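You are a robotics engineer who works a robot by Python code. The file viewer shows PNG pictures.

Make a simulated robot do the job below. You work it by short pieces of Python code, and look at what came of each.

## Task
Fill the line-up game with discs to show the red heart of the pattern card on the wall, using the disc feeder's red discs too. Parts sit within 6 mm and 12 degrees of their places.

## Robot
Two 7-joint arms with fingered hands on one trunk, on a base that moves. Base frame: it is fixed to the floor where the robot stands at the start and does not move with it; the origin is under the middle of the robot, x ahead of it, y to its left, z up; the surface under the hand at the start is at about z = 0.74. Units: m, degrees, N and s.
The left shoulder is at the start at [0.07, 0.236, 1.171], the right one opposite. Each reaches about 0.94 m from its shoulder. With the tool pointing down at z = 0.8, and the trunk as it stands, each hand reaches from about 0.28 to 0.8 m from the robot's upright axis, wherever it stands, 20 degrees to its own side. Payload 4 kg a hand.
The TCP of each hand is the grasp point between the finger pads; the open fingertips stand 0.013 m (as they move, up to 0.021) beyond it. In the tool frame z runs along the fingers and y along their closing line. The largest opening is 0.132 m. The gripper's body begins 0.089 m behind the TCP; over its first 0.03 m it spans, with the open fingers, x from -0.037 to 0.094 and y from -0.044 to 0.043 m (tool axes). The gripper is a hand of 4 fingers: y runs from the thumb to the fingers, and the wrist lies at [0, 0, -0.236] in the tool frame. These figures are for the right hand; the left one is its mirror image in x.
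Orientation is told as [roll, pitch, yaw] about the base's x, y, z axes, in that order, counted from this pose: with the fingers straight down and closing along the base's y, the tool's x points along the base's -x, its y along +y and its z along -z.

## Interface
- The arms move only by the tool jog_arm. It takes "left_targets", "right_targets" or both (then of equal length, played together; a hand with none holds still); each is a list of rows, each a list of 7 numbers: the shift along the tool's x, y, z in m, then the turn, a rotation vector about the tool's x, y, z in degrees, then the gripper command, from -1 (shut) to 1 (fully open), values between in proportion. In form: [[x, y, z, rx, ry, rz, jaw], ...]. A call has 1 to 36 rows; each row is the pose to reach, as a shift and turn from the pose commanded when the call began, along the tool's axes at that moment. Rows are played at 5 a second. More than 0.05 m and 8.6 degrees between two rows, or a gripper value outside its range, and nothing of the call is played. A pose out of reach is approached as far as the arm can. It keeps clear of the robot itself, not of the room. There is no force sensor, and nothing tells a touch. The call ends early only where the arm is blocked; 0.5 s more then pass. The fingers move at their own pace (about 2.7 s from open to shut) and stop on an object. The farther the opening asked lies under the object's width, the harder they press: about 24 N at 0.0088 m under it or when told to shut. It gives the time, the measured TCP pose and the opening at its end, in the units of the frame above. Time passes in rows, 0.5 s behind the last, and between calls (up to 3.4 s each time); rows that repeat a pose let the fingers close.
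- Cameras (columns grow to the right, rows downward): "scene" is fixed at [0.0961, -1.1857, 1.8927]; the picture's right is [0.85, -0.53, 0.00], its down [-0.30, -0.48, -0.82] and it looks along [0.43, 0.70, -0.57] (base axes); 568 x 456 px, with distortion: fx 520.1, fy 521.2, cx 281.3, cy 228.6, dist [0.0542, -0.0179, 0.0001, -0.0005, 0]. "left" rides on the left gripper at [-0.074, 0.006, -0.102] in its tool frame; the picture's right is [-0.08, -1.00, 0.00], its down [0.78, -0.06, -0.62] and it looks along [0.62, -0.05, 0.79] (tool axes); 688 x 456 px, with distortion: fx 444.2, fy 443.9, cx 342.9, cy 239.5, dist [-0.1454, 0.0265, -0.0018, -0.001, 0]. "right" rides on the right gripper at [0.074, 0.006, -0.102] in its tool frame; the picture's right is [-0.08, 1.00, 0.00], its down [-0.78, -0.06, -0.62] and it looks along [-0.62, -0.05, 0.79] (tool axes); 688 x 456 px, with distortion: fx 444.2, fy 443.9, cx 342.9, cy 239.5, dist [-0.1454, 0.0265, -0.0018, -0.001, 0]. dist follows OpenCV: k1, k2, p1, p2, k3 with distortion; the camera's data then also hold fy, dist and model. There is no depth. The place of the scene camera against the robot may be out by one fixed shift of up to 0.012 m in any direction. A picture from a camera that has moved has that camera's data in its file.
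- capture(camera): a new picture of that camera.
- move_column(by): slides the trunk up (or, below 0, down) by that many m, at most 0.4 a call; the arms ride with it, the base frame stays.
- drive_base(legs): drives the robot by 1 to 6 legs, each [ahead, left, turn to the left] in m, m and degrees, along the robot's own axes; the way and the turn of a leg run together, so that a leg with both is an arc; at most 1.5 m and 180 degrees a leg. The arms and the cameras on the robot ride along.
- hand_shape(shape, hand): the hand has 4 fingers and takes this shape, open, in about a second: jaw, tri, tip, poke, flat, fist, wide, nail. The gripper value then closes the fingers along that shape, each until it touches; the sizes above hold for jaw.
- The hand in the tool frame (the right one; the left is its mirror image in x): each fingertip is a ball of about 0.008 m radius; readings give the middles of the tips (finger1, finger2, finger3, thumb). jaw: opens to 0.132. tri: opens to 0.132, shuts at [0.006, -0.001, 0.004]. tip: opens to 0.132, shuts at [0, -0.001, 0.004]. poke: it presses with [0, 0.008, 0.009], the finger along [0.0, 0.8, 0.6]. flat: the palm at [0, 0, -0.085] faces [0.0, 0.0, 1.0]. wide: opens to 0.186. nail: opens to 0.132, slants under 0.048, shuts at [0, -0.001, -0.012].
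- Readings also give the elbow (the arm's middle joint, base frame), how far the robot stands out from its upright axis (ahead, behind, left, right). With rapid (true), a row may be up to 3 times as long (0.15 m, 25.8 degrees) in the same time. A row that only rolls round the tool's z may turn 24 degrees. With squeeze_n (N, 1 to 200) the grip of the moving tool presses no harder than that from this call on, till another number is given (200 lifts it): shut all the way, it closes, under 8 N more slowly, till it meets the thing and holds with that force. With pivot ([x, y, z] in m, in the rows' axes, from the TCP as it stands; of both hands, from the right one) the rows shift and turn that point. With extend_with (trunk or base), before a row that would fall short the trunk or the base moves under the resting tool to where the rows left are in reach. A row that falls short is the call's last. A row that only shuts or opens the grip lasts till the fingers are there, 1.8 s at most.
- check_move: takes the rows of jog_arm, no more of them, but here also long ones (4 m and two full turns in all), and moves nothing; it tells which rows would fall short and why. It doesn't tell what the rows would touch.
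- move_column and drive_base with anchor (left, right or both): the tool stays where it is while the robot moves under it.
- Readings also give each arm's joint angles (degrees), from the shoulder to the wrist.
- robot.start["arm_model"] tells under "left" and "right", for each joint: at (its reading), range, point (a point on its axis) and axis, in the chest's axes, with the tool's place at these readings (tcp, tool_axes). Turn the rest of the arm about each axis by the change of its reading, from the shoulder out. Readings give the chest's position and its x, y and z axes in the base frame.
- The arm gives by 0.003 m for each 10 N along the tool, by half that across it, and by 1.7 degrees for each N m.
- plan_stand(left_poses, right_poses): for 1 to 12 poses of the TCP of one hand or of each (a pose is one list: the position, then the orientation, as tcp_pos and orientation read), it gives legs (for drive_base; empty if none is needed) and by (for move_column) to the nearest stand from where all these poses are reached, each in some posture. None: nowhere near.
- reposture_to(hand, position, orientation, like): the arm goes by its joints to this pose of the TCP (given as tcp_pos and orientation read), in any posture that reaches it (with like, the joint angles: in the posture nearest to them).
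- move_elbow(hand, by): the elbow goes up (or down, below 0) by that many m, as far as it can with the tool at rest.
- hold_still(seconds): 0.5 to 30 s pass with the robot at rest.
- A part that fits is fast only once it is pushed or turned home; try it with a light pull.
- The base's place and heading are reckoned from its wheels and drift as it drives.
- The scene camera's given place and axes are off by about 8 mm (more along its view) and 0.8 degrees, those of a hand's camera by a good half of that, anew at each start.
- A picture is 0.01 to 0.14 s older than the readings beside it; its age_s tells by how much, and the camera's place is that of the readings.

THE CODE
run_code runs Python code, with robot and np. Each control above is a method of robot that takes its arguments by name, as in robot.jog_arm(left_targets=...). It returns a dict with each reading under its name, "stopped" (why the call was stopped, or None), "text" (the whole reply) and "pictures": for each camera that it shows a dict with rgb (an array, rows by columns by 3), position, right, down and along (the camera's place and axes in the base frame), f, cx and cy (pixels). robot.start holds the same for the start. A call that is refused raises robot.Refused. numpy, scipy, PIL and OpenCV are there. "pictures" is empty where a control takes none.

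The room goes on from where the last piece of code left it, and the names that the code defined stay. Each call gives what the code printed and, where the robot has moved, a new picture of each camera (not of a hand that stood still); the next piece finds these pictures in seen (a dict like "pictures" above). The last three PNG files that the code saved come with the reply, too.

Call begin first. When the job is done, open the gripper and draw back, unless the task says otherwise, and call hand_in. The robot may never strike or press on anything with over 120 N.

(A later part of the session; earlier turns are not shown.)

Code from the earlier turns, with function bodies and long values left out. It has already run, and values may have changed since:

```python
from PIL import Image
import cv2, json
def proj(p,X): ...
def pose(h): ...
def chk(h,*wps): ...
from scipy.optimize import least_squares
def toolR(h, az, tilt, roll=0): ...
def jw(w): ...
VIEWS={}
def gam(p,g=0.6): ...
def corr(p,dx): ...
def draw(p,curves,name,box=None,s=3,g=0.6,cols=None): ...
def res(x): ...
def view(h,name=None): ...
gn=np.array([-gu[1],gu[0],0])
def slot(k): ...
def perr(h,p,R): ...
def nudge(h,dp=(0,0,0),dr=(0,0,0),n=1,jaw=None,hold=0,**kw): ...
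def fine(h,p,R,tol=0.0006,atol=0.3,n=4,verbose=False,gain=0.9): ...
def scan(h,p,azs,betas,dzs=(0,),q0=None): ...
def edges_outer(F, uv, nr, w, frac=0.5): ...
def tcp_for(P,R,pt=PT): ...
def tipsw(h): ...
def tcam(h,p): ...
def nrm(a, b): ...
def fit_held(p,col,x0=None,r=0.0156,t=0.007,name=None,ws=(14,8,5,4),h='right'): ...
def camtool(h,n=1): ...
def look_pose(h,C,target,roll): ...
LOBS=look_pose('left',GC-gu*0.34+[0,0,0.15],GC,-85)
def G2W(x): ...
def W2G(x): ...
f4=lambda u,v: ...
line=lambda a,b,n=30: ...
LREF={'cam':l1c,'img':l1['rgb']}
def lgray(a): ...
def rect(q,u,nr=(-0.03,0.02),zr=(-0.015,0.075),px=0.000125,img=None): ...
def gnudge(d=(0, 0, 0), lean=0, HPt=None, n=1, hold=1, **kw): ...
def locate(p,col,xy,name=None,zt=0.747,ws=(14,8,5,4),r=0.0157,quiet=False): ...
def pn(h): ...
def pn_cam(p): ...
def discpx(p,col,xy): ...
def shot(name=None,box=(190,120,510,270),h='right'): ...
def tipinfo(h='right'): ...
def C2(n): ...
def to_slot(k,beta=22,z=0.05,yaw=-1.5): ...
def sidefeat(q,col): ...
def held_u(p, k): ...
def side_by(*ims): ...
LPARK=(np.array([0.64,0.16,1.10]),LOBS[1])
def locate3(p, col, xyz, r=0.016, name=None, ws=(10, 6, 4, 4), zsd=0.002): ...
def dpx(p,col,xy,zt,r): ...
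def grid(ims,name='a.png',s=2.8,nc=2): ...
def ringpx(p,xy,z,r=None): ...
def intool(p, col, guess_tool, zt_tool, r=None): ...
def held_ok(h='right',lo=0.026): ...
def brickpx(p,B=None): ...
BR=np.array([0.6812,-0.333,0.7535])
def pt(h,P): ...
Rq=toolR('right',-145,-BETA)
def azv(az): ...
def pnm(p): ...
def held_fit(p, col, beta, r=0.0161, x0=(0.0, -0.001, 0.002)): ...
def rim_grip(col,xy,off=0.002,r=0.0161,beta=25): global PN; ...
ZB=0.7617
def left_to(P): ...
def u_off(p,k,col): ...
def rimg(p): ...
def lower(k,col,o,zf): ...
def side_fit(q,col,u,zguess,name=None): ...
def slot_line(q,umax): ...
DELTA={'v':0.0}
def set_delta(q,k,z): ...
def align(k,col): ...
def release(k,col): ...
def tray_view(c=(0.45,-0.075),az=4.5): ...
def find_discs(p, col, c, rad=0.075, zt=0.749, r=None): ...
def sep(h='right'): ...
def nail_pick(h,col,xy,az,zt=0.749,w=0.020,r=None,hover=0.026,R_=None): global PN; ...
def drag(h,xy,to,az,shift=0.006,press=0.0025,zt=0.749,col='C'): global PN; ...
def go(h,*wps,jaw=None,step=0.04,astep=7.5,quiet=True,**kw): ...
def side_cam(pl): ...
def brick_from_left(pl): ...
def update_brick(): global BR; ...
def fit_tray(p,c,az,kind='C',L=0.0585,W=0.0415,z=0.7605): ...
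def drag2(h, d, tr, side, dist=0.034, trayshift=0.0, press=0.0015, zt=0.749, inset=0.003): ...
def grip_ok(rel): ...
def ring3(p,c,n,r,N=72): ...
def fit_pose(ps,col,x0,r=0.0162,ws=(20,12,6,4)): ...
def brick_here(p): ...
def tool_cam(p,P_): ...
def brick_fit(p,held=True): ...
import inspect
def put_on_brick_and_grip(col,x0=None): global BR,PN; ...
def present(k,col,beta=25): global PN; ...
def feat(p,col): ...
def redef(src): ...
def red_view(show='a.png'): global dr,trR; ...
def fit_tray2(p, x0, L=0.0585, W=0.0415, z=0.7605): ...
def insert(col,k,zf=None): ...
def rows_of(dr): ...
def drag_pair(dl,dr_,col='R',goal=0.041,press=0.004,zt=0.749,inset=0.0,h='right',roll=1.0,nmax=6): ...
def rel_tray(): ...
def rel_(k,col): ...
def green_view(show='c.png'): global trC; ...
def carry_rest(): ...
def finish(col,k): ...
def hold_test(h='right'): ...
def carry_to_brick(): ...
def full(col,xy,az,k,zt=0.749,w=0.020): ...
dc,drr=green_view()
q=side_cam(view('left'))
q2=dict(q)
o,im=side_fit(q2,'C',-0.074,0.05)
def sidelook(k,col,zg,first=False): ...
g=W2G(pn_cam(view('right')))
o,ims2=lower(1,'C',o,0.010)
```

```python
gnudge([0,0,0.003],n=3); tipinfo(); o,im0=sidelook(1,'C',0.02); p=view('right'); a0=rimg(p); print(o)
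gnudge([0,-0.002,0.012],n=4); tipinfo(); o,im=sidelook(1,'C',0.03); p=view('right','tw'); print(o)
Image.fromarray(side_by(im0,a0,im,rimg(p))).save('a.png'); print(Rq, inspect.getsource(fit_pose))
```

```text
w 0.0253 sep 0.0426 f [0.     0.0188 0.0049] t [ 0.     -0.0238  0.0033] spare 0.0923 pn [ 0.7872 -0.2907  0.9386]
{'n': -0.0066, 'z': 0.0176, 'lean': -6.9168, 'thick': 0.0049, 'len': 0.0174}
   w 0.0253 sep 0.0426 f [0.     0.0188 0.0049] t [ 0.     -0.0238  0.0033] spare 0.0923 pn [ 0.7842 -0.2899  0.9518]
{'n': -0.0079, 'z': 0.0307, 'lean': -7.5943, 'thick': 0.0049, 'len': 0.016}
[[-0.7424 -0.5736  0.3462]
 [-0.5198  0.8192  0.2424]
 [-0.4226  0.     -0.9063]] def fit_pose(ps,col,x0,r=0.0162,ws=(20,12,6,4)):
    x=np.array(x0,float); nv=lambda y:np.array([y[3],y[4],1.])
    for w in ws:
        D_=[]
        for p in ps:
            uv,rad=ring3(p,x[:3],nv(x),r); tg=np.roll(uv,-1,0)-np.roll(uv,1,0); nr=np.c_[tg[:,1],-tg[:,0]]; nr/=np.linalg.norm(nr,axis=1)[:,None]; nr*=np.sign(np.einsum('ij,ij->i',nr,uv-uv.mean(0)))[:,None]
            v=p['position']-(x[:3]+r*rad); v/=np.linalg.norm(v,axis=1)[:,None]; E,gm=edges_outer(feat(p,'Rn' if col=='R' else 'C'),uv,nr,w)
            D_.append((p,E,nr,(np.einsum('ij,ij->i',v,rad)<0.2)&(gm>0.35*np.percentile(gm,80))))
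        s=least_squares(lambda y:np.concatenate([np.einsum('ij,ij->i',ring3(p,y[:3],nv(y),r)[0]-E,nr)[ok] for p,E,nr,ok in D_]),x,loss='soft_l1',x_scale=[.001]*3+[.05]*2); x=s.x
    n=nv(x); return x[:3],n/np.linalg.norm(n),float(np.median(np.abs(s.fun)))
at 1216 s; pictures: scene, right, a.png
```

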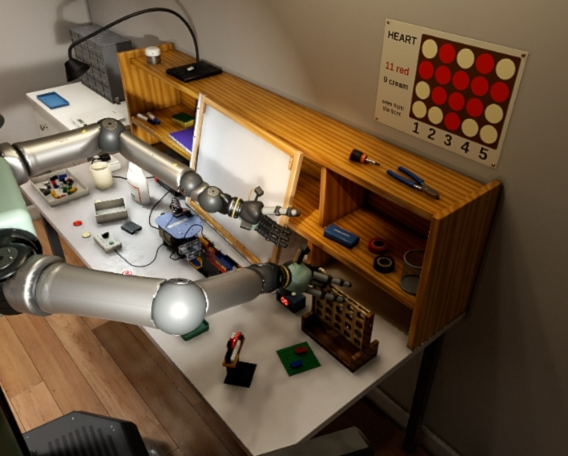

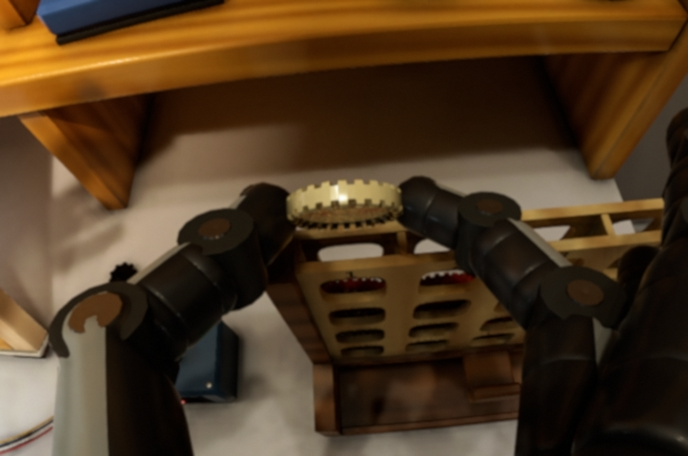

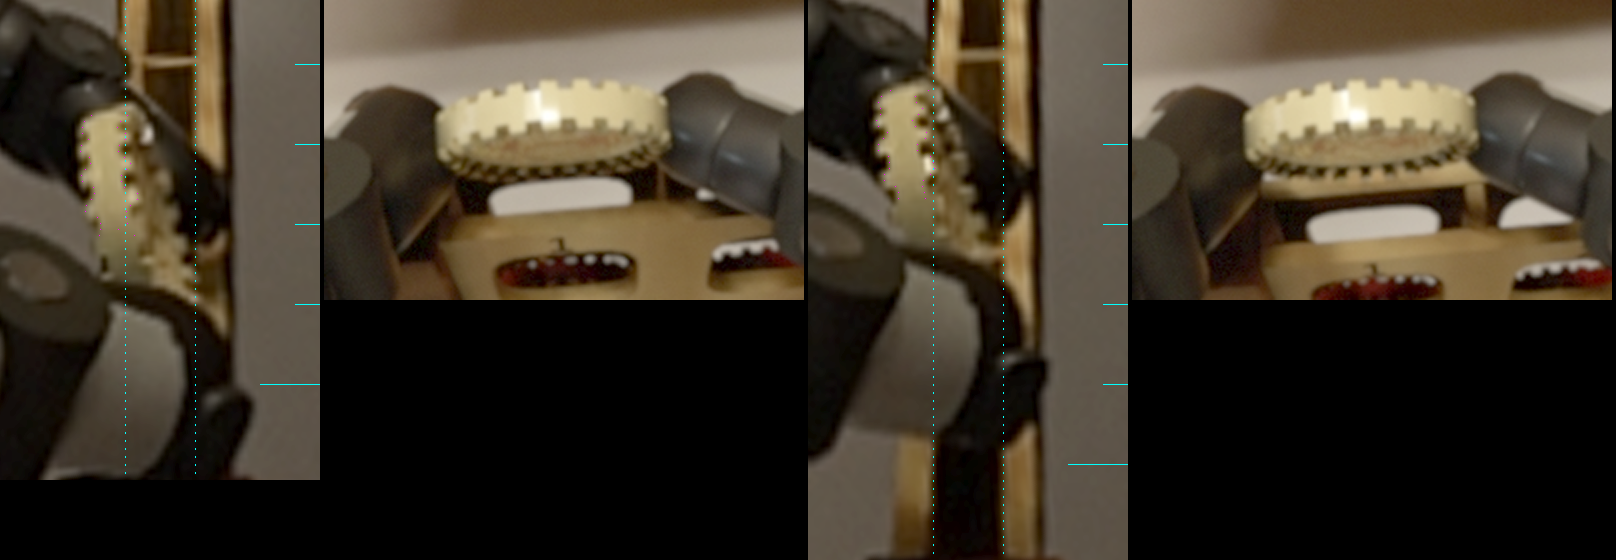

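```python
left_to(LPARK)
p0,R_=pose('right'); R30=toolR('right',-145,-30); DC=np.array([0.0035,-0.002,0.001])
w1=[(p0+[0,0,0.03]-gn*0.025,R_,0.012),([0.69,-0.36,0.99],toolR('right',-25,30)),([0.67,-0.35,0.93],toolR('right',-80,-5))]
w2=[(tcp_for(BR+[-0.005,-0.005,0.075],R30,DC),R30),(tcp_for(BR+[0,0,0.02],R30,DC),R30,0.012)]
t=chk('right',*w1,*w2); assert t.startswith('every'),t
go('right',*w1,step=0.02,astep=5,quiet=True); tipinfo(); assert held_ok(lo=0.038)
go('right',*w2,step=0.018,astep=5,quiet=True); tipinfo()
p=view('right','tw2'); x2,e,m,ol=brick_fit(p); print(x2,e,m,BR,tool_cam(p,DC)); draw(p,[ol],'a.png',(200,60,490,270),4)
```

```text
w 0.0255 sep 0.0426 f [0.     0.0188 0.0049] t [ 0.     -0.0238  0.0033] spare 0.0923 pn [ 0.6692 -0.3491  0.9251]
   w 0.0255 sep 0.0426 f [0.     0.0188 0.0049] t [ 0.     -0.0238  0.0033] spare 0.0923 pn [ 0.6885 -0.3399  0.7725]
[ 0.6872 -0.3391] 0.13369167155144068 18 [ 0.6838 -0.3412  0.7535] [ 0.6855 -0.3439  0.7741]
at 1230 s; pictures: scene, right, left, a.png
```

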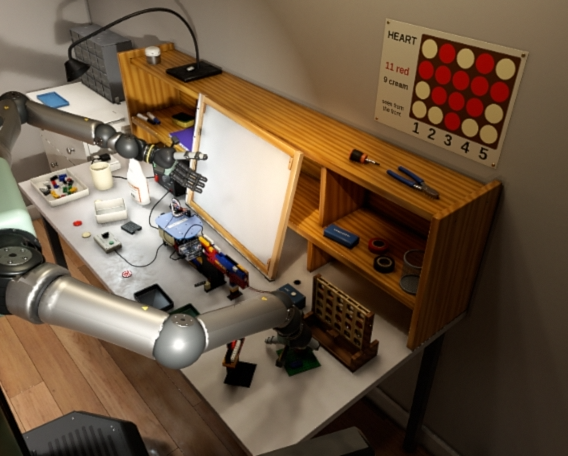

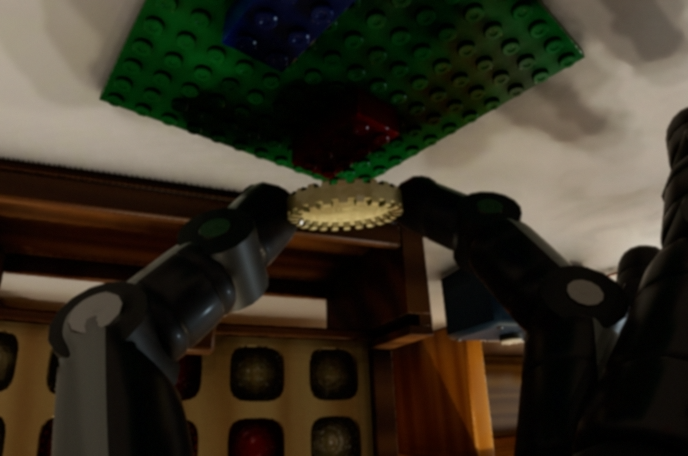

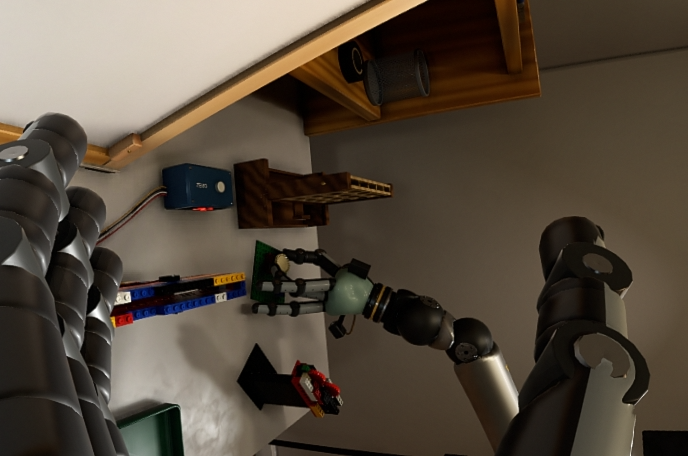

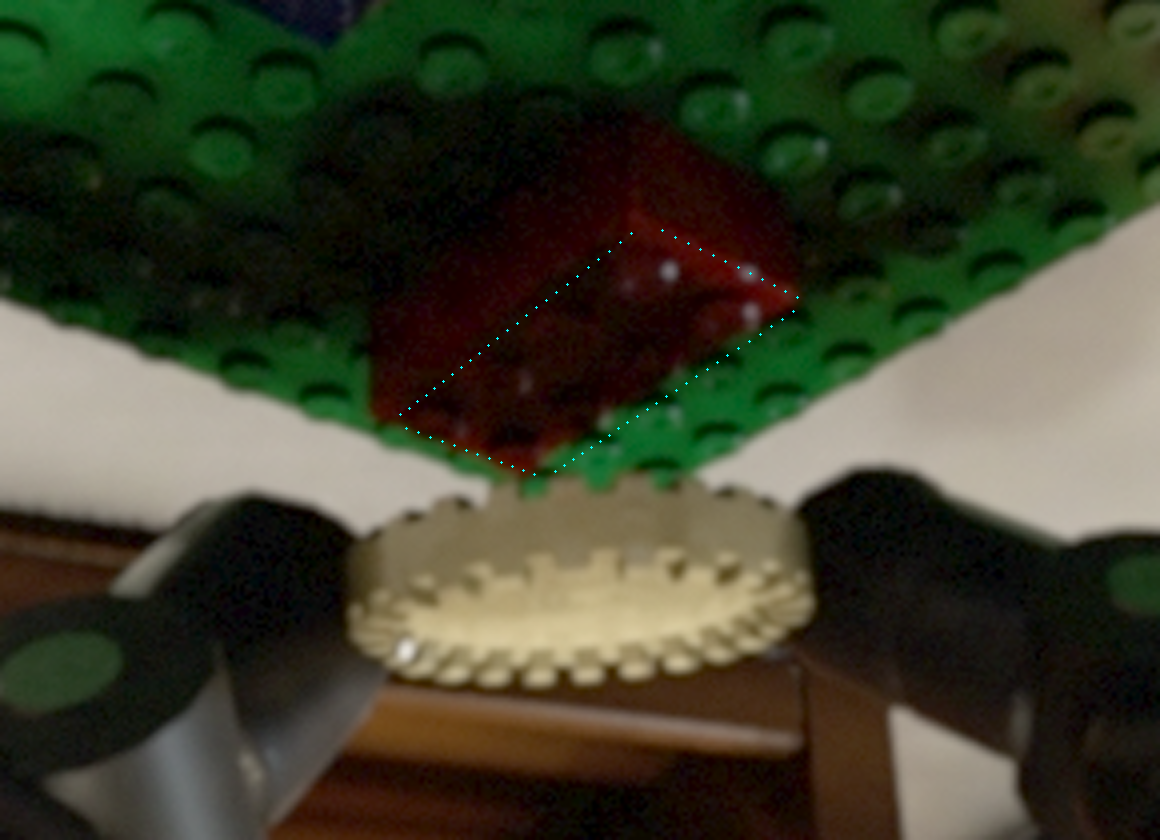

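```python
nudge('right',[0.0002,0.0025,-0.009],n=3,hold=1); p=view('right'); c=tool_cam(p,DC); print(c); ims=[draw(p,[],None,(220,120,470,270),2)]
nudge('right',[(0.6852-c[0])*0.7,(-0.341-c[1])*0.7,0.7592-c[2]],n=3,hold=2); p=view('right'); print(tool_cam(p,DC)); tipinfo(); ims.append(draw(p,[],None,(220,120,470,270),2))
grid(ims,s=1.4)
```

```text
[ 0.6858 -0.3417  0.7623]
[ 0.6846 -0.3406  0.7603]
   w 0.0255 sep 0.0426 f [0.     0.0188 0.0049] t [ 0.     -0.0238  0.0033] spare 0.0923 pn [ 0.6869 -0.3349  0.7604]
at 1232 s; pictures: scene, right, a.png
```

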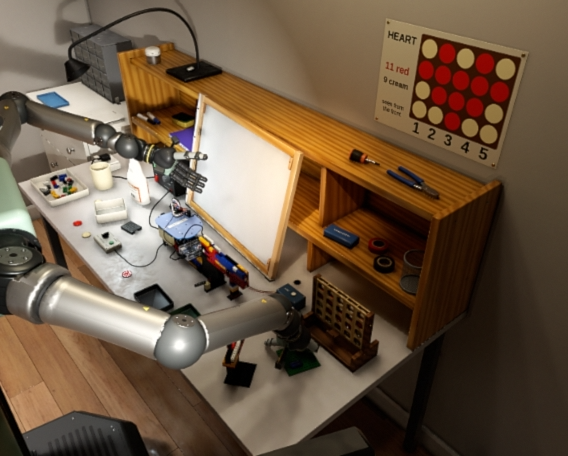

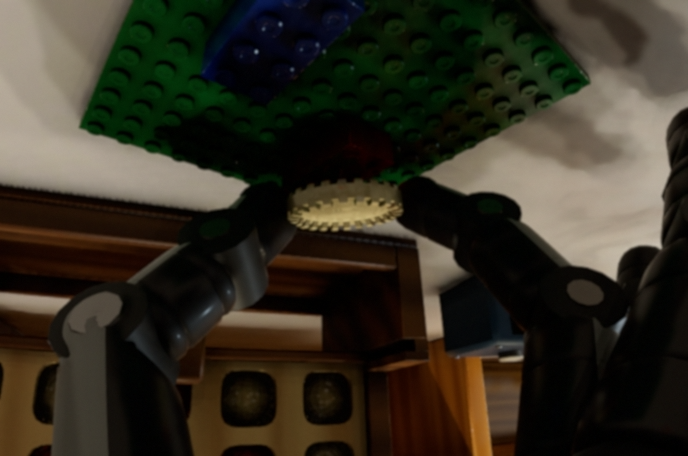

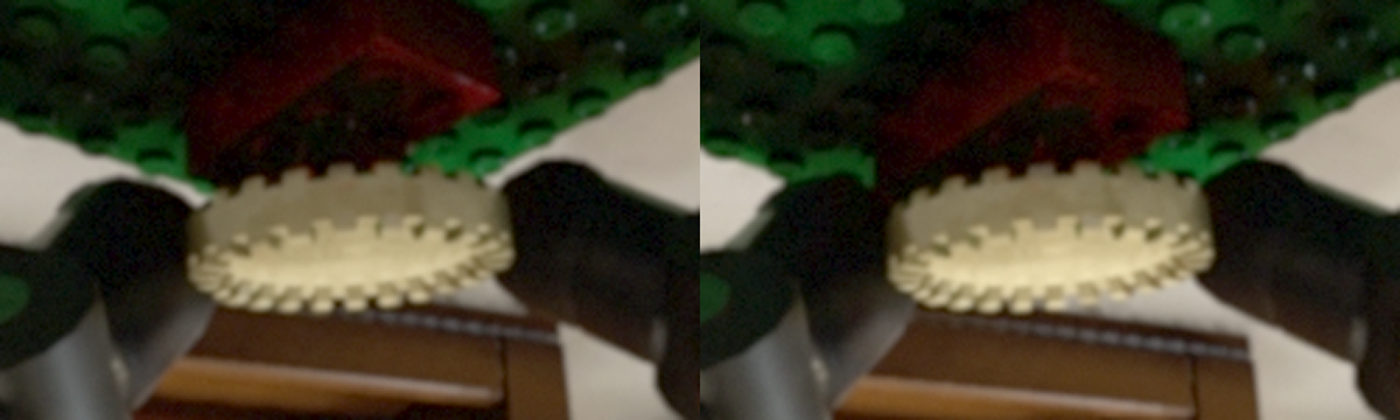

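```python
nudge('right',[0,0,-0.0022],n=2,hold=2); p=view('right'); print(tool_cam(p,DC)); ims=[draw(p,[],None,(220,120,470,270),2)]
nudge('right',jaw=jw(0.034),hold=3); nudge('right',jaw=jw(0.046),hold=3); p=view('right'); ims.append(draw(p,[],None,(220,120,470,270),2))
PN=np.array([0.0,-0.001,0.0045])
go('right',(tcp_for([0.6848,-0.341,0.772],Rq,PN),Rq),step=0.006,quiet=True)
p=view('right','pb2'); x,e,rg=locate3(p,'C',[0.6848,-0.341,ZB],r=0.0161,ws=(16,9,5,4,4),zsd=0.0012); print(x,e); ims.append(draw(p,[rg],None,(220,120,470,270),2))
grid(ims,s=1.4)
```

```text
[ 0.685  -0.34    0.7605]
[ 0.6814 -0.338   0.7613] 0.7192674382187441
at 1237 s; pictures: scene, right, a.png
```

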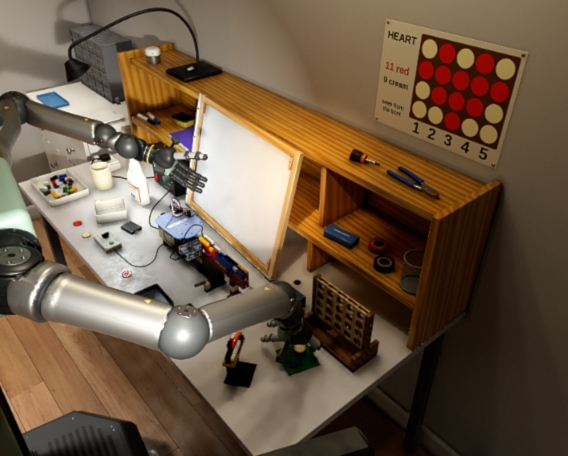

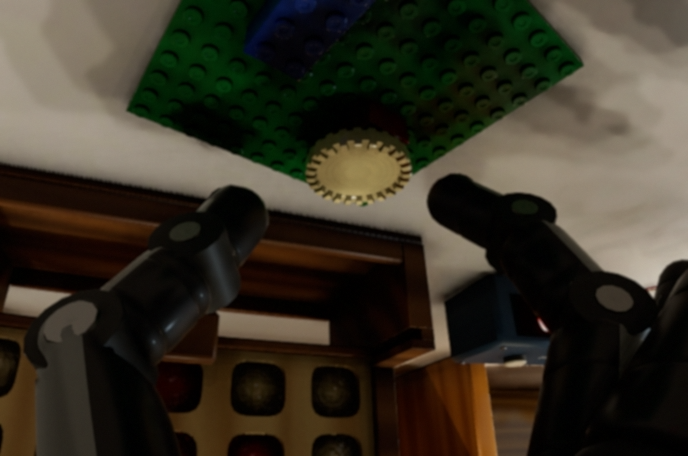

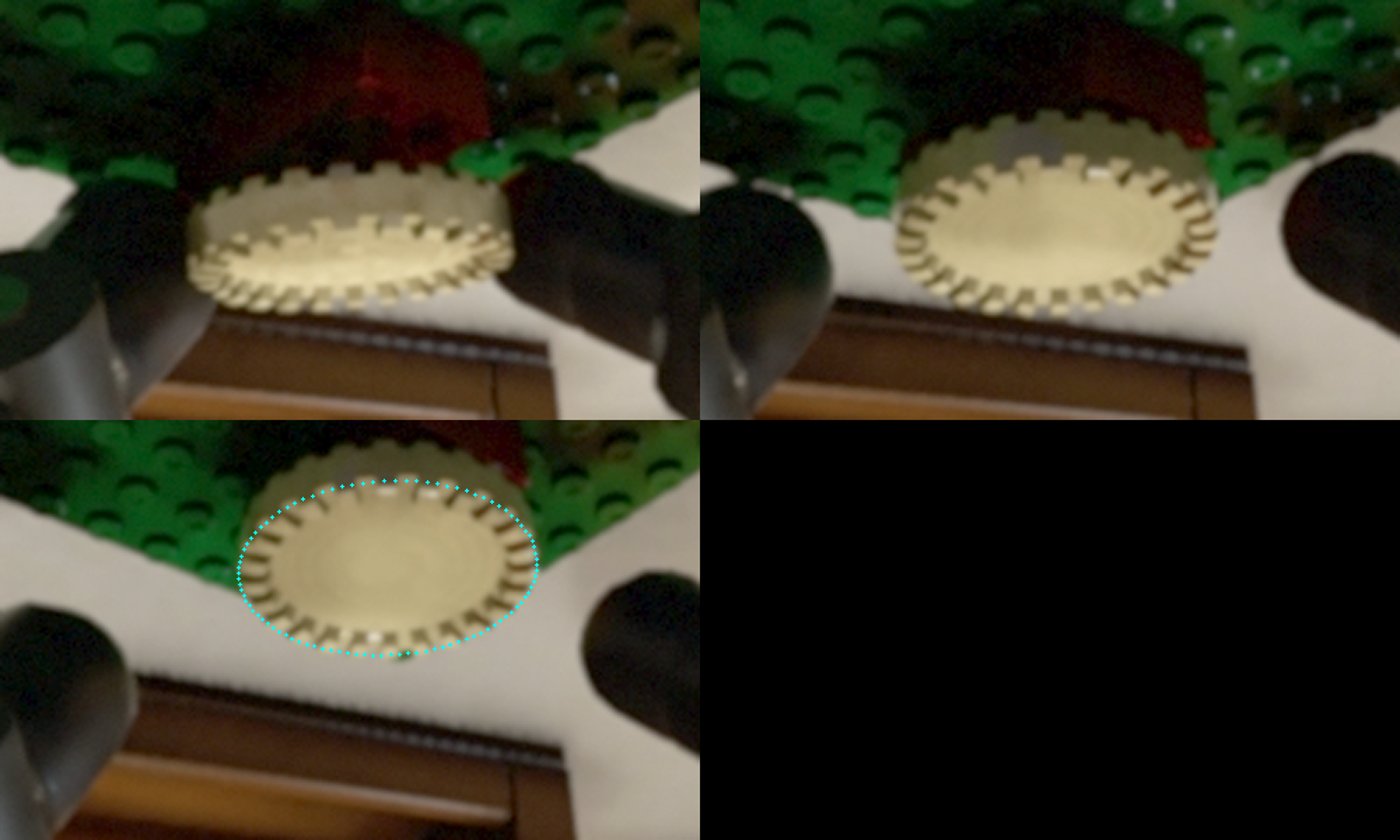

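```python
def lower(k,col,o,zf):
    gnudge([0,-0.6*o['n'],0.0178-o['z']],n=2)
    for it in range(4):
        o,im=sidelook(k,col,0.017); print('  side',o)
        if abs(o['n']+0.0001)<=0.00055: break
        gnudge([0,-(o['n']+0.0001),0.0005 if o['z']<0.0175 else 0])
    assert abs(o['n'])<0.0009
    for zt in (0.0138,zf):
        z0=o['z']; gnudge([0,-0.5*o['n'],zt-o['z']],n=2)
        o,im=sidelook(k,col,zt); print('  side',o)
        if abs(o['n'])>0.0022 or o['z']>zt+0.003: print('  CAUGHT?'); break
    p=view('right','m5'); print('  tips z',W2G(tipsw('right'))[[1,3],2]); tipinfo()
    return o,[im,rimg(p)]
d=x+azv(-145)*0.001-pn_cam(p); d[2]=-0.003; nudge('right',d,n=2,hold=1)
ims,rel=rim_grip('C',x[:2],off=0.001); Image.fromarray(np.hstack(ims)).save('b.png'); assert grip_ok(rel)
insert('C',1)
```

```text
disc [ 0.6809 -0.3379  0.7603] 0.84 err [-0.0016 -0.0006 -0.0113] px [344.0055 184.5217] 107.9
  disc [ 0.6828 -0.3382  0.7617] 0.83 err [ 0.0026  0.0013 -0.0001] px [342.9037 224.7347] 108.9
  disc [ 0.6831 -0.3365  0.7615] 0.84 err [ 0.0004  0.0004 -0.0002] px [344.2764 220.4682] 110.6
   w 0.0263 sep 0.0463 f [-0.0005  0.0209  0.006 ] t [ 0.0007 -0.0254  0.0034] spare 0.0901 pn [ 0.6808 -0.338   0.7681]
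  in hand [-0.0037 -0.     -0.0011] 0.83
  slot line 0.41 mm from 21 shift [-0.5832 -1.4374]
  side {'n': 0.0056, 'z': 0.0582, 'lean': -27.0771, 'thick': 0.0106, 'len': 0.0104} hand [-0.0738  0.0021  0.05  ]
  side {'n': -0.0002, 'z': 0.0224, 'lean': -1.2149, 'thick': 0.0052, 'len': 0.0156} u 0.0005
  side {'n': -0.0008, 'z': 0.0186, 'lean': 0.4384, 'thick': 0.0052, 'len': 0.0161}
  side {'n': -0.0005, 'z': 0.0183, 'lean': -0.4614, 'thick': 0.005, 'len': 0.0164}
  side {'n': 0.0001, 'z': 0.0153, 'lean': -1.1769, 'thick': 0.0052, 'len': 0.0161}
  side {'n': -0.0008, 'z': 0.0096, 'lean': -0.6079, 'thick': 0.0055, 'len': 0.0154}
  tips z [0.0085 0.0109]
   w 0.026 sep 0.0463 f [-0.0005  0.0209  0.006 ] t [ 0.0007 -0.0254  0.0034] spare 0.0925 pn [ 0.7843 -0.2902  0.9348]
at 1261 s; pictures: scene, right, left, b.png, a.png
```

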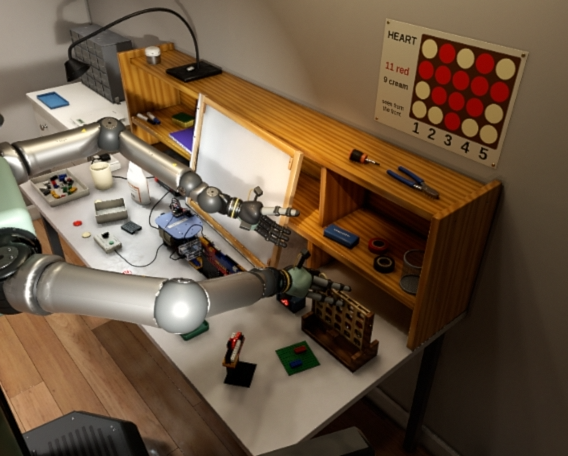

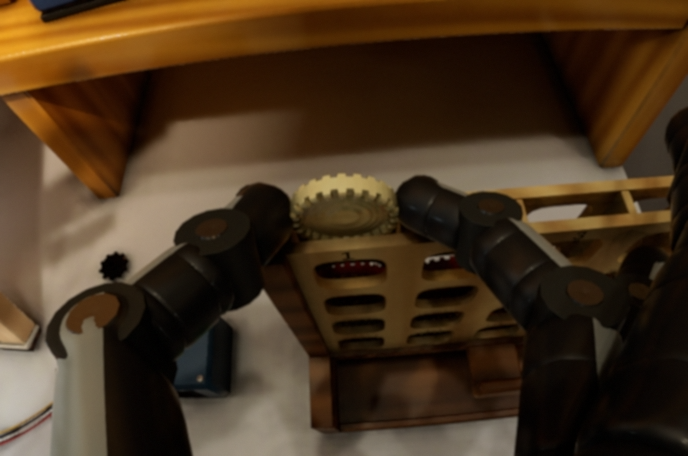

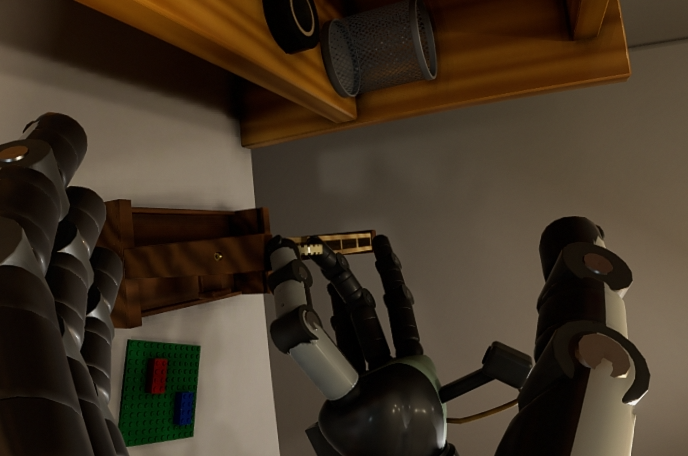

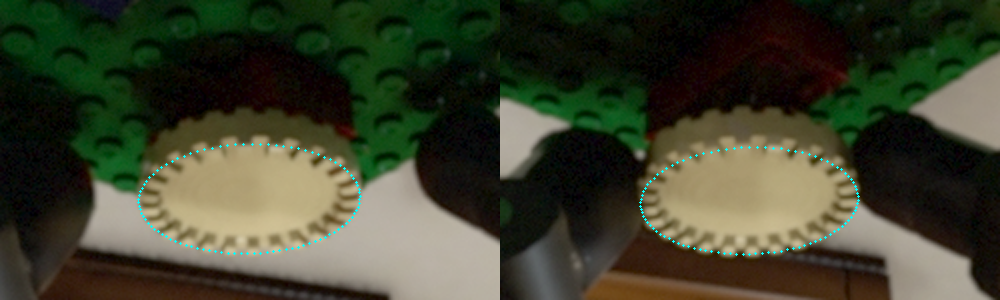

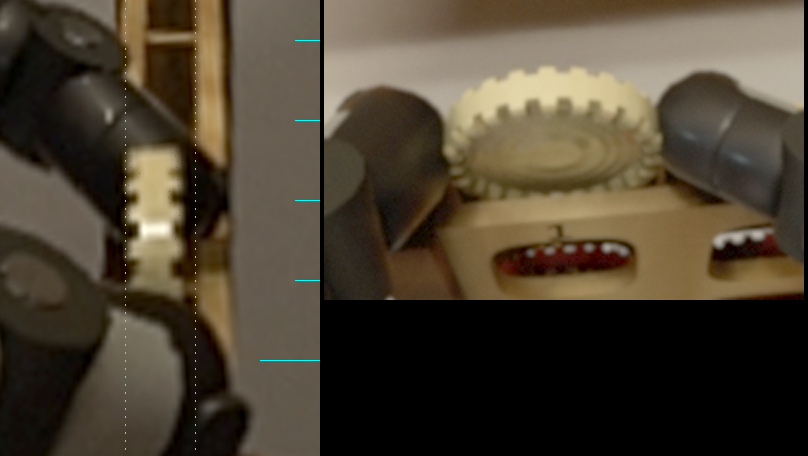

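```python
rel_(1,'C')
ims=[]
for n_ in ('f1','f2','f3'):
    q=C2(n_); uv=proj(q,np.array([[0.50,-0.31,0.83]]))[0]; print(n_,q['position'],q['along'],uv)
    ims.append(gam(q,0.6))
Image.fromarray(np.vstack([np.hstack(ims[:2]),np.hstack([ims[2],ims[2]*0])])).save('a.png')
```

```text
colour left between the fingers 0.27
  placed {1: ['C', 'C', 'R', 'C'], 2: ['C', 'R', 'R'], 3: ['R', 'R'], 4: ['C', 'R'], 5: ['C', 'C', 'R']}
  brick shift [ 1.7 -3.9] turn -2.1
f1 [ 0.6202 -0.3934  1.0655] [-0.5091  0.3428 -0.7894] [339.3651 192.8017]
f2 [ 0.5385 -0.3281  1.0591] [-0.092   0.1124 -0.9894] [373.8456 258.3927]
f3 [ 0.4689 -0.2853  1.0722] [ 0.0757  0.0143 -0.997 ] [376.5277 194.4303]
at 1268 s; pictures: scene, right, b.png, a.png
```

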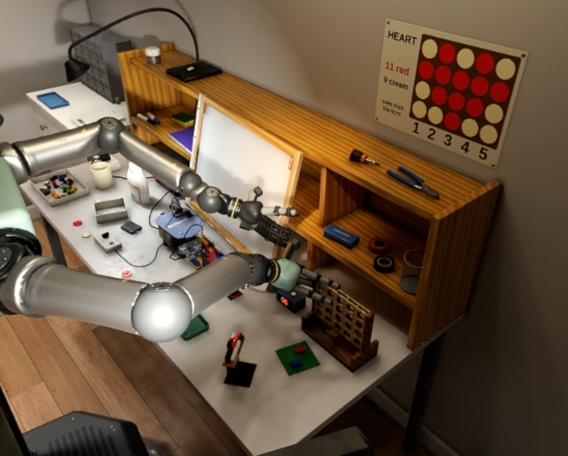

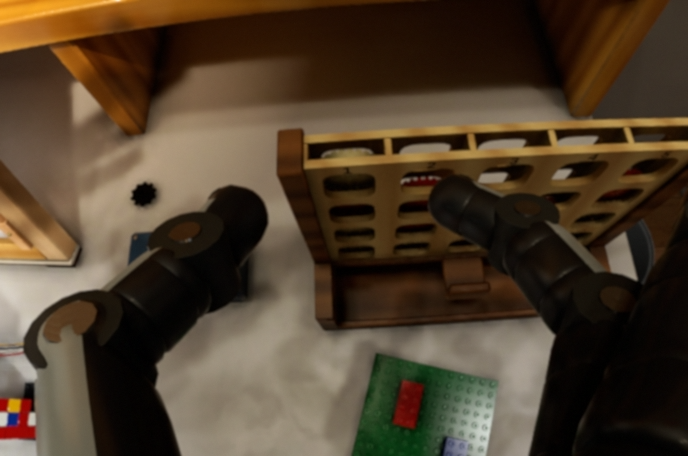

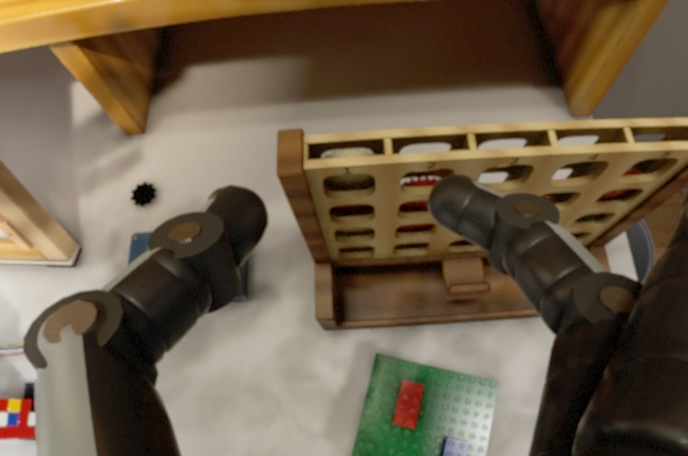

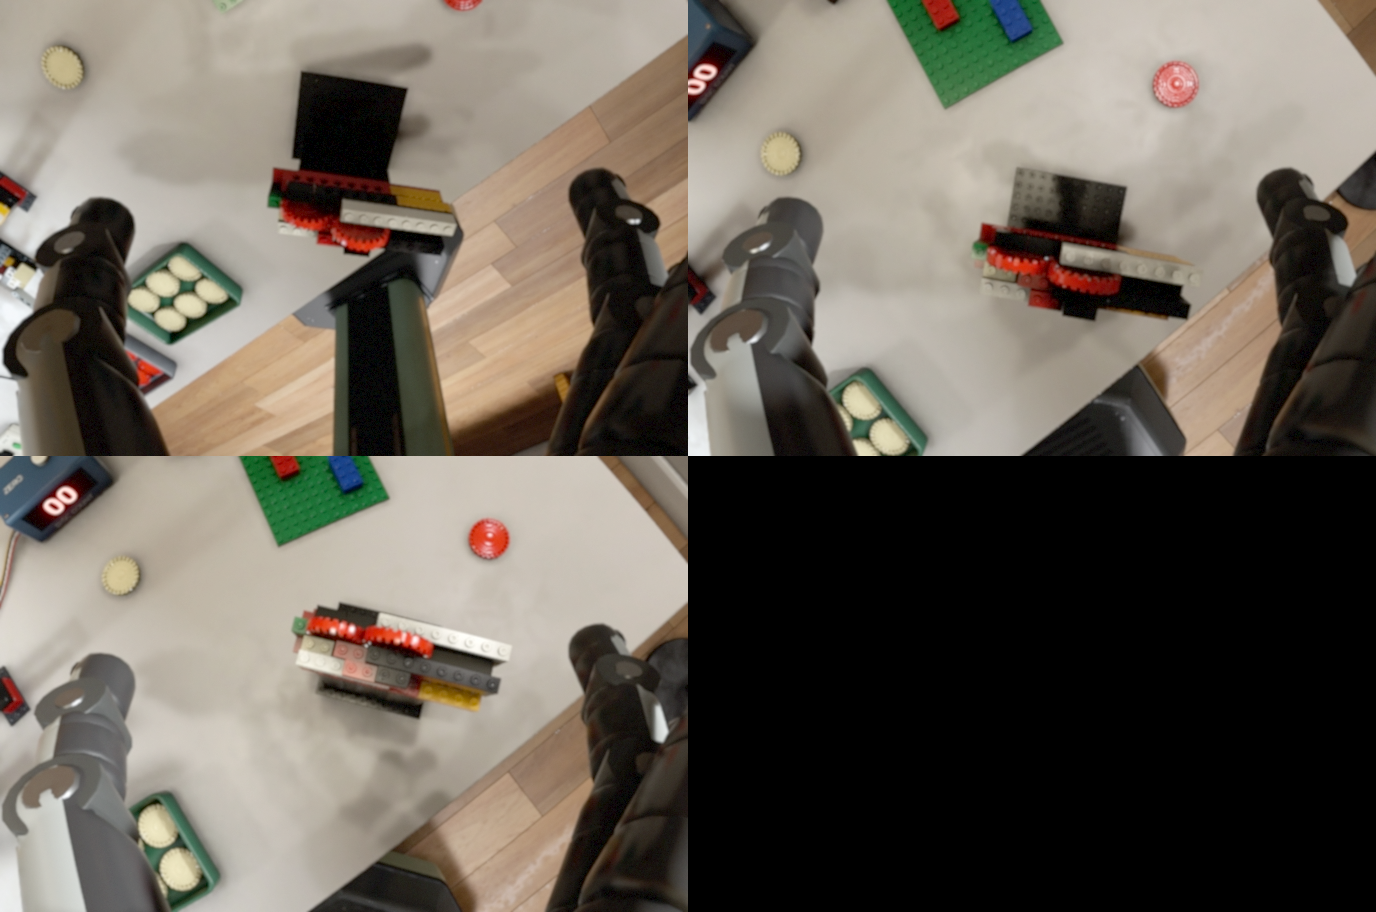

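```python
left_to(LPARK)
FD=np.array([0.508,-0.301,0.86]); PN=np.array([0.0,-0.001,0.0045])
Rs=toolR('right',-39.2,-20); cd=azv(-39.2)*np.cos(np.radians(30))+np.array([0,0,0.5])
wps=[([0.64,-0.34,1.0],toolR('right',-15,30)),(tcp_for(FD+cd*0.085+[0,0,0.05],Rs,PN),Rs),(tcp_for(FD+cd*0.07,Rs,PN),Rs,0.015)]
t=chk('right',*wps); print(t); assert t.startswith('every')
go('right',*wps,jaw=jw(0.11),step=0.03); nudge('right',hold=3)
p=view('right','fs1'); draw(p,[],'a.png',(170,90,520,330),4)
```

```text
every row is in reach
right fingertips at the last pose, as now bent (base frame): [[0.512, -0.436, 0.9], [0.535, -0.365, 0.893], [0.478, -0.41, 0.917], [0.576, -0.315, 0.895]]
at 1276 s; pictures: scene, right, left, a.png
```

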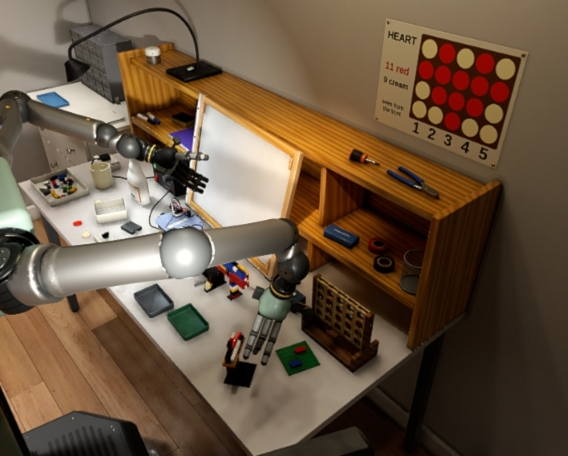

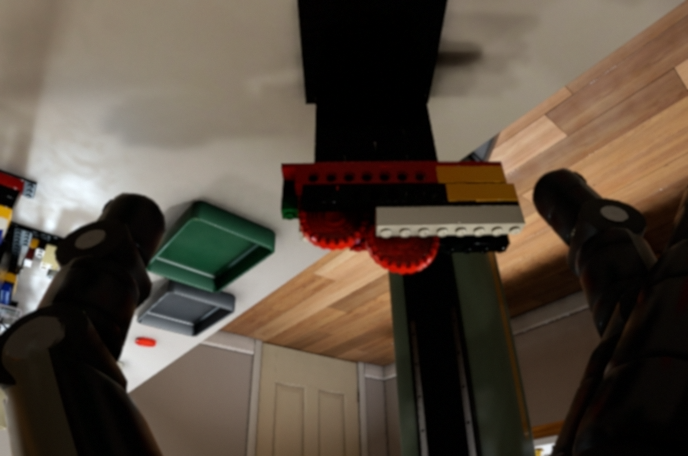

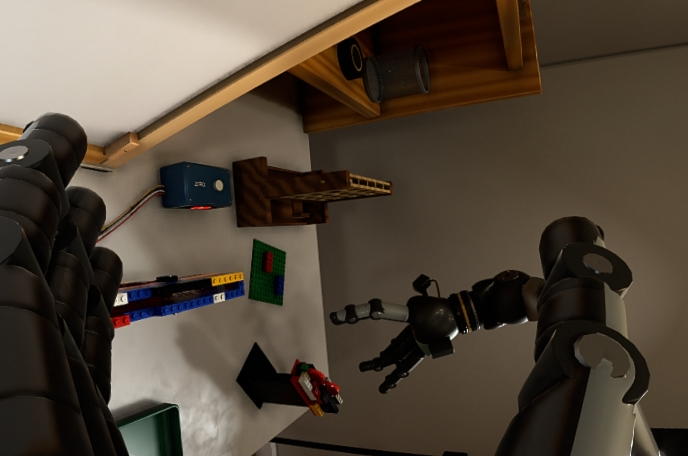

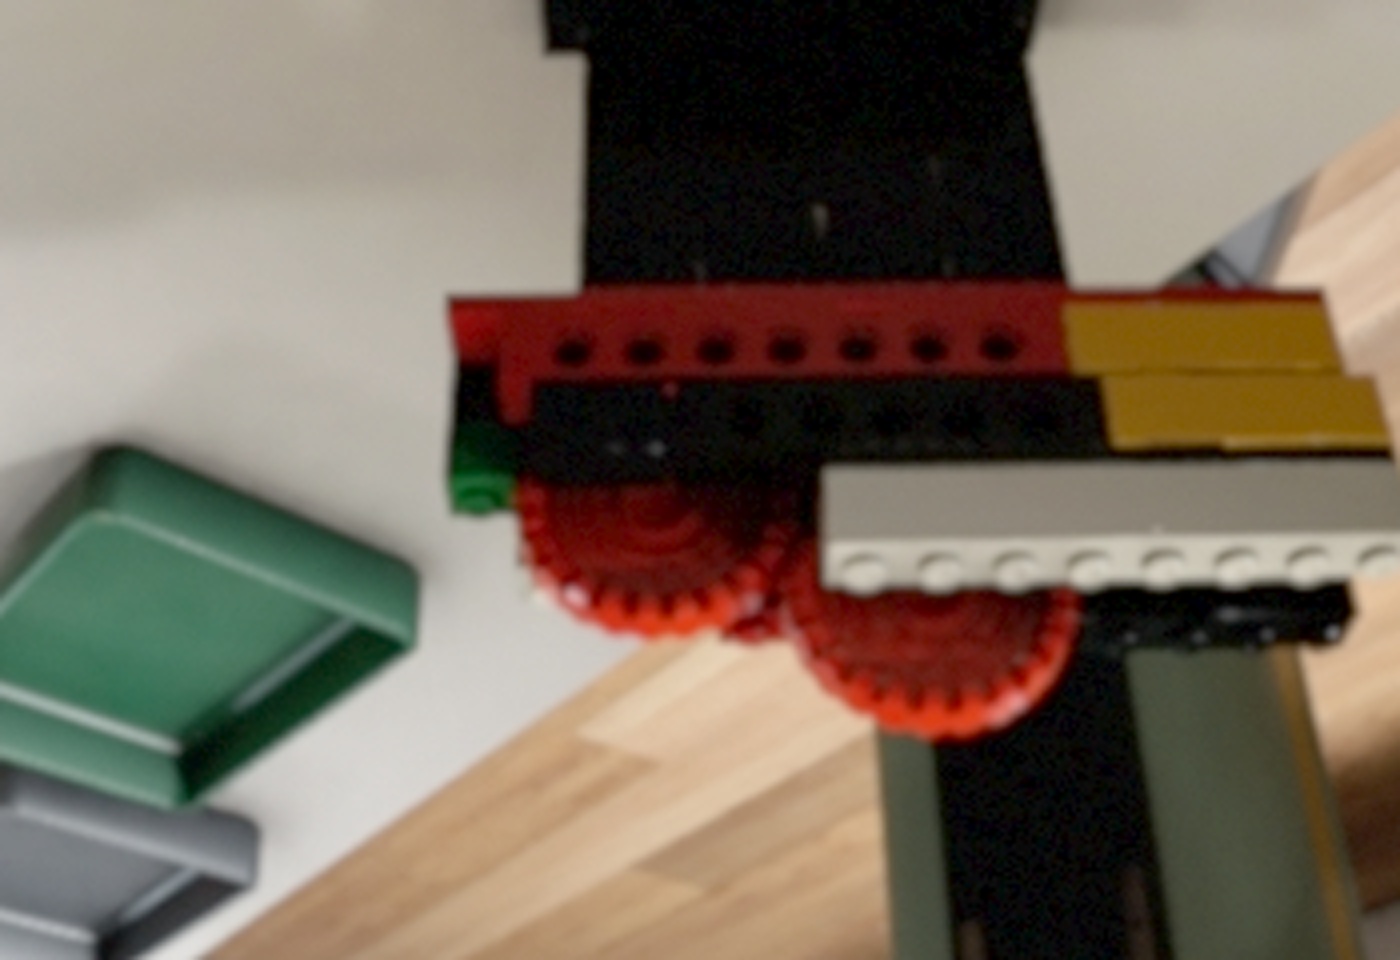

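```python
R1=toolR('right',-39.2,42); Rf=toolR('right',-129.2,0)
wps=[(pose('right')[0]+[0,0,0.04],None),(tcp_for([0.50,-0.305,0.935],R1,PN),R1)]
t=chk('right',*wps); print(t); assert t.startswith('every')
go('right',*wps,step=0.03); nudge('right',hold=2); p=view('right','fs2'); a=draw(p,[],None,(170,90,520,330),2)
wps=[(tcp_for([0.50,-0.305,0.94],toolR('right',-80,15),PN),toolR('right',-80,15)),(tcp_for([0.485,-0.328,0.915],Rf,PN),Rf)]
t=chk('right',*wps); print(t); assert t.startswith('every')
go('right',*wps,step=0.03,jaw=jw(0.04)); nudge('right',hold=5); p=view('right','fs3'); b=draw(p,[],None,(170,30,520,270),2)
grid([a,b],s=1.2)
```

```text
every row is in reach
right fingertips at the last pose, as now bent (base frame): [[0.44, -0.387, 0.963], [0.46, -0.353, 0.935], [0.412, -0.366, 0.933], [0.539, -0.254, 0.937]]
every row is in reach
right fingertips at the last pose, as now bent (base frame): [[0.391, -0.281, 0.93], [0.436, -0.288, 0.913], [0.419, -0.245, 0.931], [0.534, -0.368, 0.916]]
at 1284 s; pictures: scene, right, a.png
```

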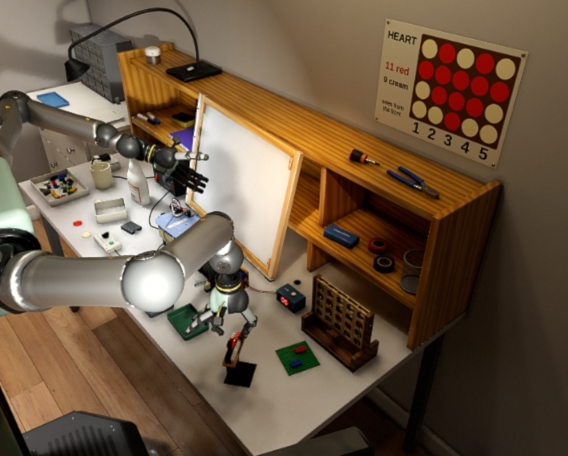

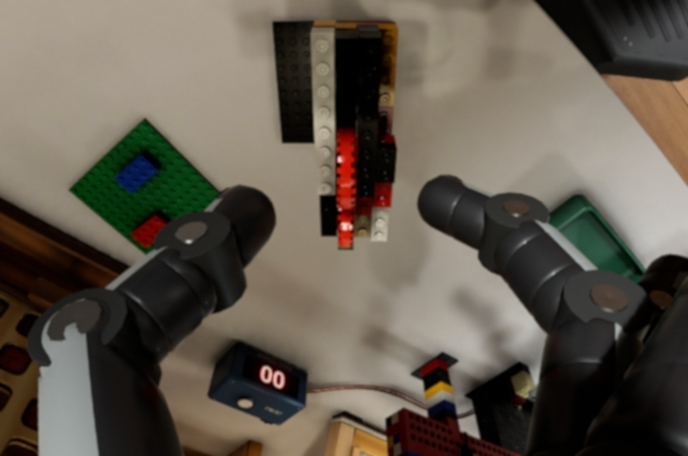

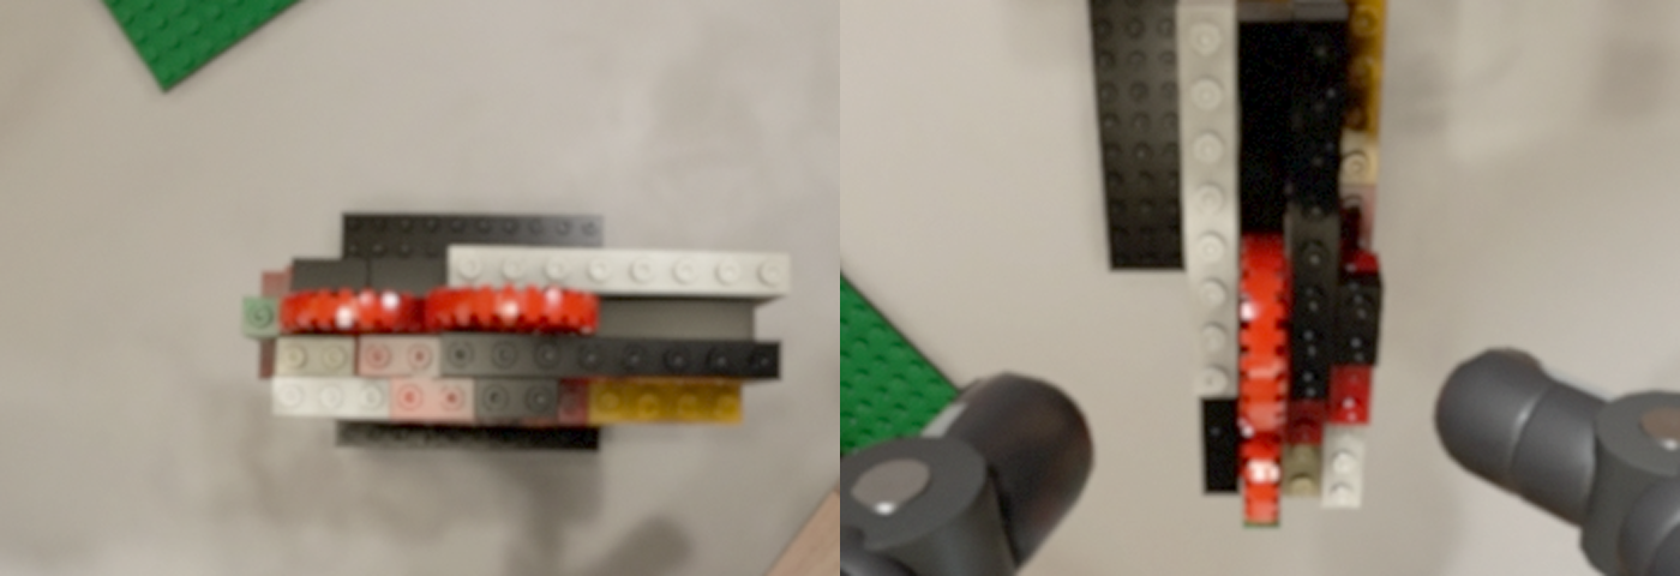

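```python
f1=lambda X,Y:(VIEWS['fs1'],(170+(X+.5)/4-.5,90+(Y+.5)/4-.5)); f2=lambda X,Y:(VIEWS['fs2'],(170+(X+.5)/2.4-.5,90+(Y+.5)/2.4-.5)); f3=lambda X,Y:(VIEWS['fs3'],(170+(X-840+.5)/2.4-.5,30+(Y+.5)/2.4-.5))
def tri2(obs,x0=(0.5,-0.31,0.86)):
    s=least_squares(lambda y:np.concatenate([proj(p,y[None])[0]-uv for p,uv in obs]),x0,x_scale=0.001); return s.x,np.abs(s.fun).max().round(1)
P={'w1':[f1(865,572),f2(469,268),f3(1214,380)],'w4':[f1(1092,570),f2(598,270),f3(1211,248)],'w7':[f1(1312,567),f2(729,272),f3(1207,95)],'green':[f1(482,497),f2(262,317)],
'beige1':[f2(295,357),f3(1301,482)],'wo1':[f2(292,398),f3(1344,488)],'wo2':[f2(331,398),f3(1345,462)],'pink1':[f2(378,356),f3(1305,432)],'pinko1':[f2(410,398),f3(1352,405)],'blk1':[f2(460,355),f3(1311,380)],'blk4':[f2(591,356),f3(1313,252)]}
Q={k:tri2(v) for k,v in P.items()}
d=Q['w1'][0]-Q['w7'][0]; FAZ=np.degrees(np.arctan2(d[1],d[0])); fa=azv(FAZ); fb=azv(FAZ+90); F0=Q['w1'][0]*[1,1,0]+fb*0.008; print(FAZ,F0)
for k,(x,e) in Q.items(): print(k,x,e,'along',round((x-F0)@fa,4),'across',round((x-F0)@fb,4))
# rectified side view on the discs' near face
def rectF(p,b,ar=(-0.04,0.05),zr=(0.83,0.90),px=0.0001):
    A,Z=np.meshgrid(np.arange(ar[0],ar[1],px),np.arange(zr[1],zr[0],-px)); uv=proj(p,F0+A.ravel()[:,None]*fa+b*fb+Z.ravel()[:,None]*np.array([0,0,1.])).reshape(*A.shape,2).astype(np.float32)
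    im=cv2.remap(gam(p,0.5),uv[...,0],uv[...,1],cv2.INTER_CUBIC); im[::100,::4]=(0,255,255); im[::4,::100]=(0,255,255); return im
Image.fromarray(rectF(VIEWS['fs1'],-0.0035)).save('a.png')
```

```text
46.500960265519446 [ 0.4999 -0.3112  0.    ]
w1 [ 0.5057 -0.3167  0.8678] 1.0 along -0.0 across -0.008
w4 [ 0.4891 -0.3342  0.8678] 1.1 along -0.0242 across -0.008
w7 [ 0.4724 -0.3519  0.8679] 1.6 along -0.0485 across -0.008
green [ 0.5286 -0.2809  0.8518] 0.5 along 0.0417 across 0.0
beige1 [ 0.518  -0.2804  0.85  ] 0.3 along 0.0347 across 0.0081
wo1 [ 0.5118 -0.2746  0.852 ] 0.6 along 0.0348 across 0.0166
wo2 [ 0.5064 -0.2806  0.8542] 0.3 along 0.0266 across 0.0164
pink1 [ 0.5059 -0.2932  0.8577] 0.4 along 0.0172 across 0.0081
pinko1 [ 0.4954 -0.2922  0.8585] 0.8 along 0.0107 across 0.0164
blk1 [ 0.4947 -0.3047  0.8653] 0.7 along 0.0012 across 0.0083
blk4 [ 0.4782 -0.3226  0.8661] 0.4 along -0.0232 across 0.008
at 1284 s; pictures: a.png
```

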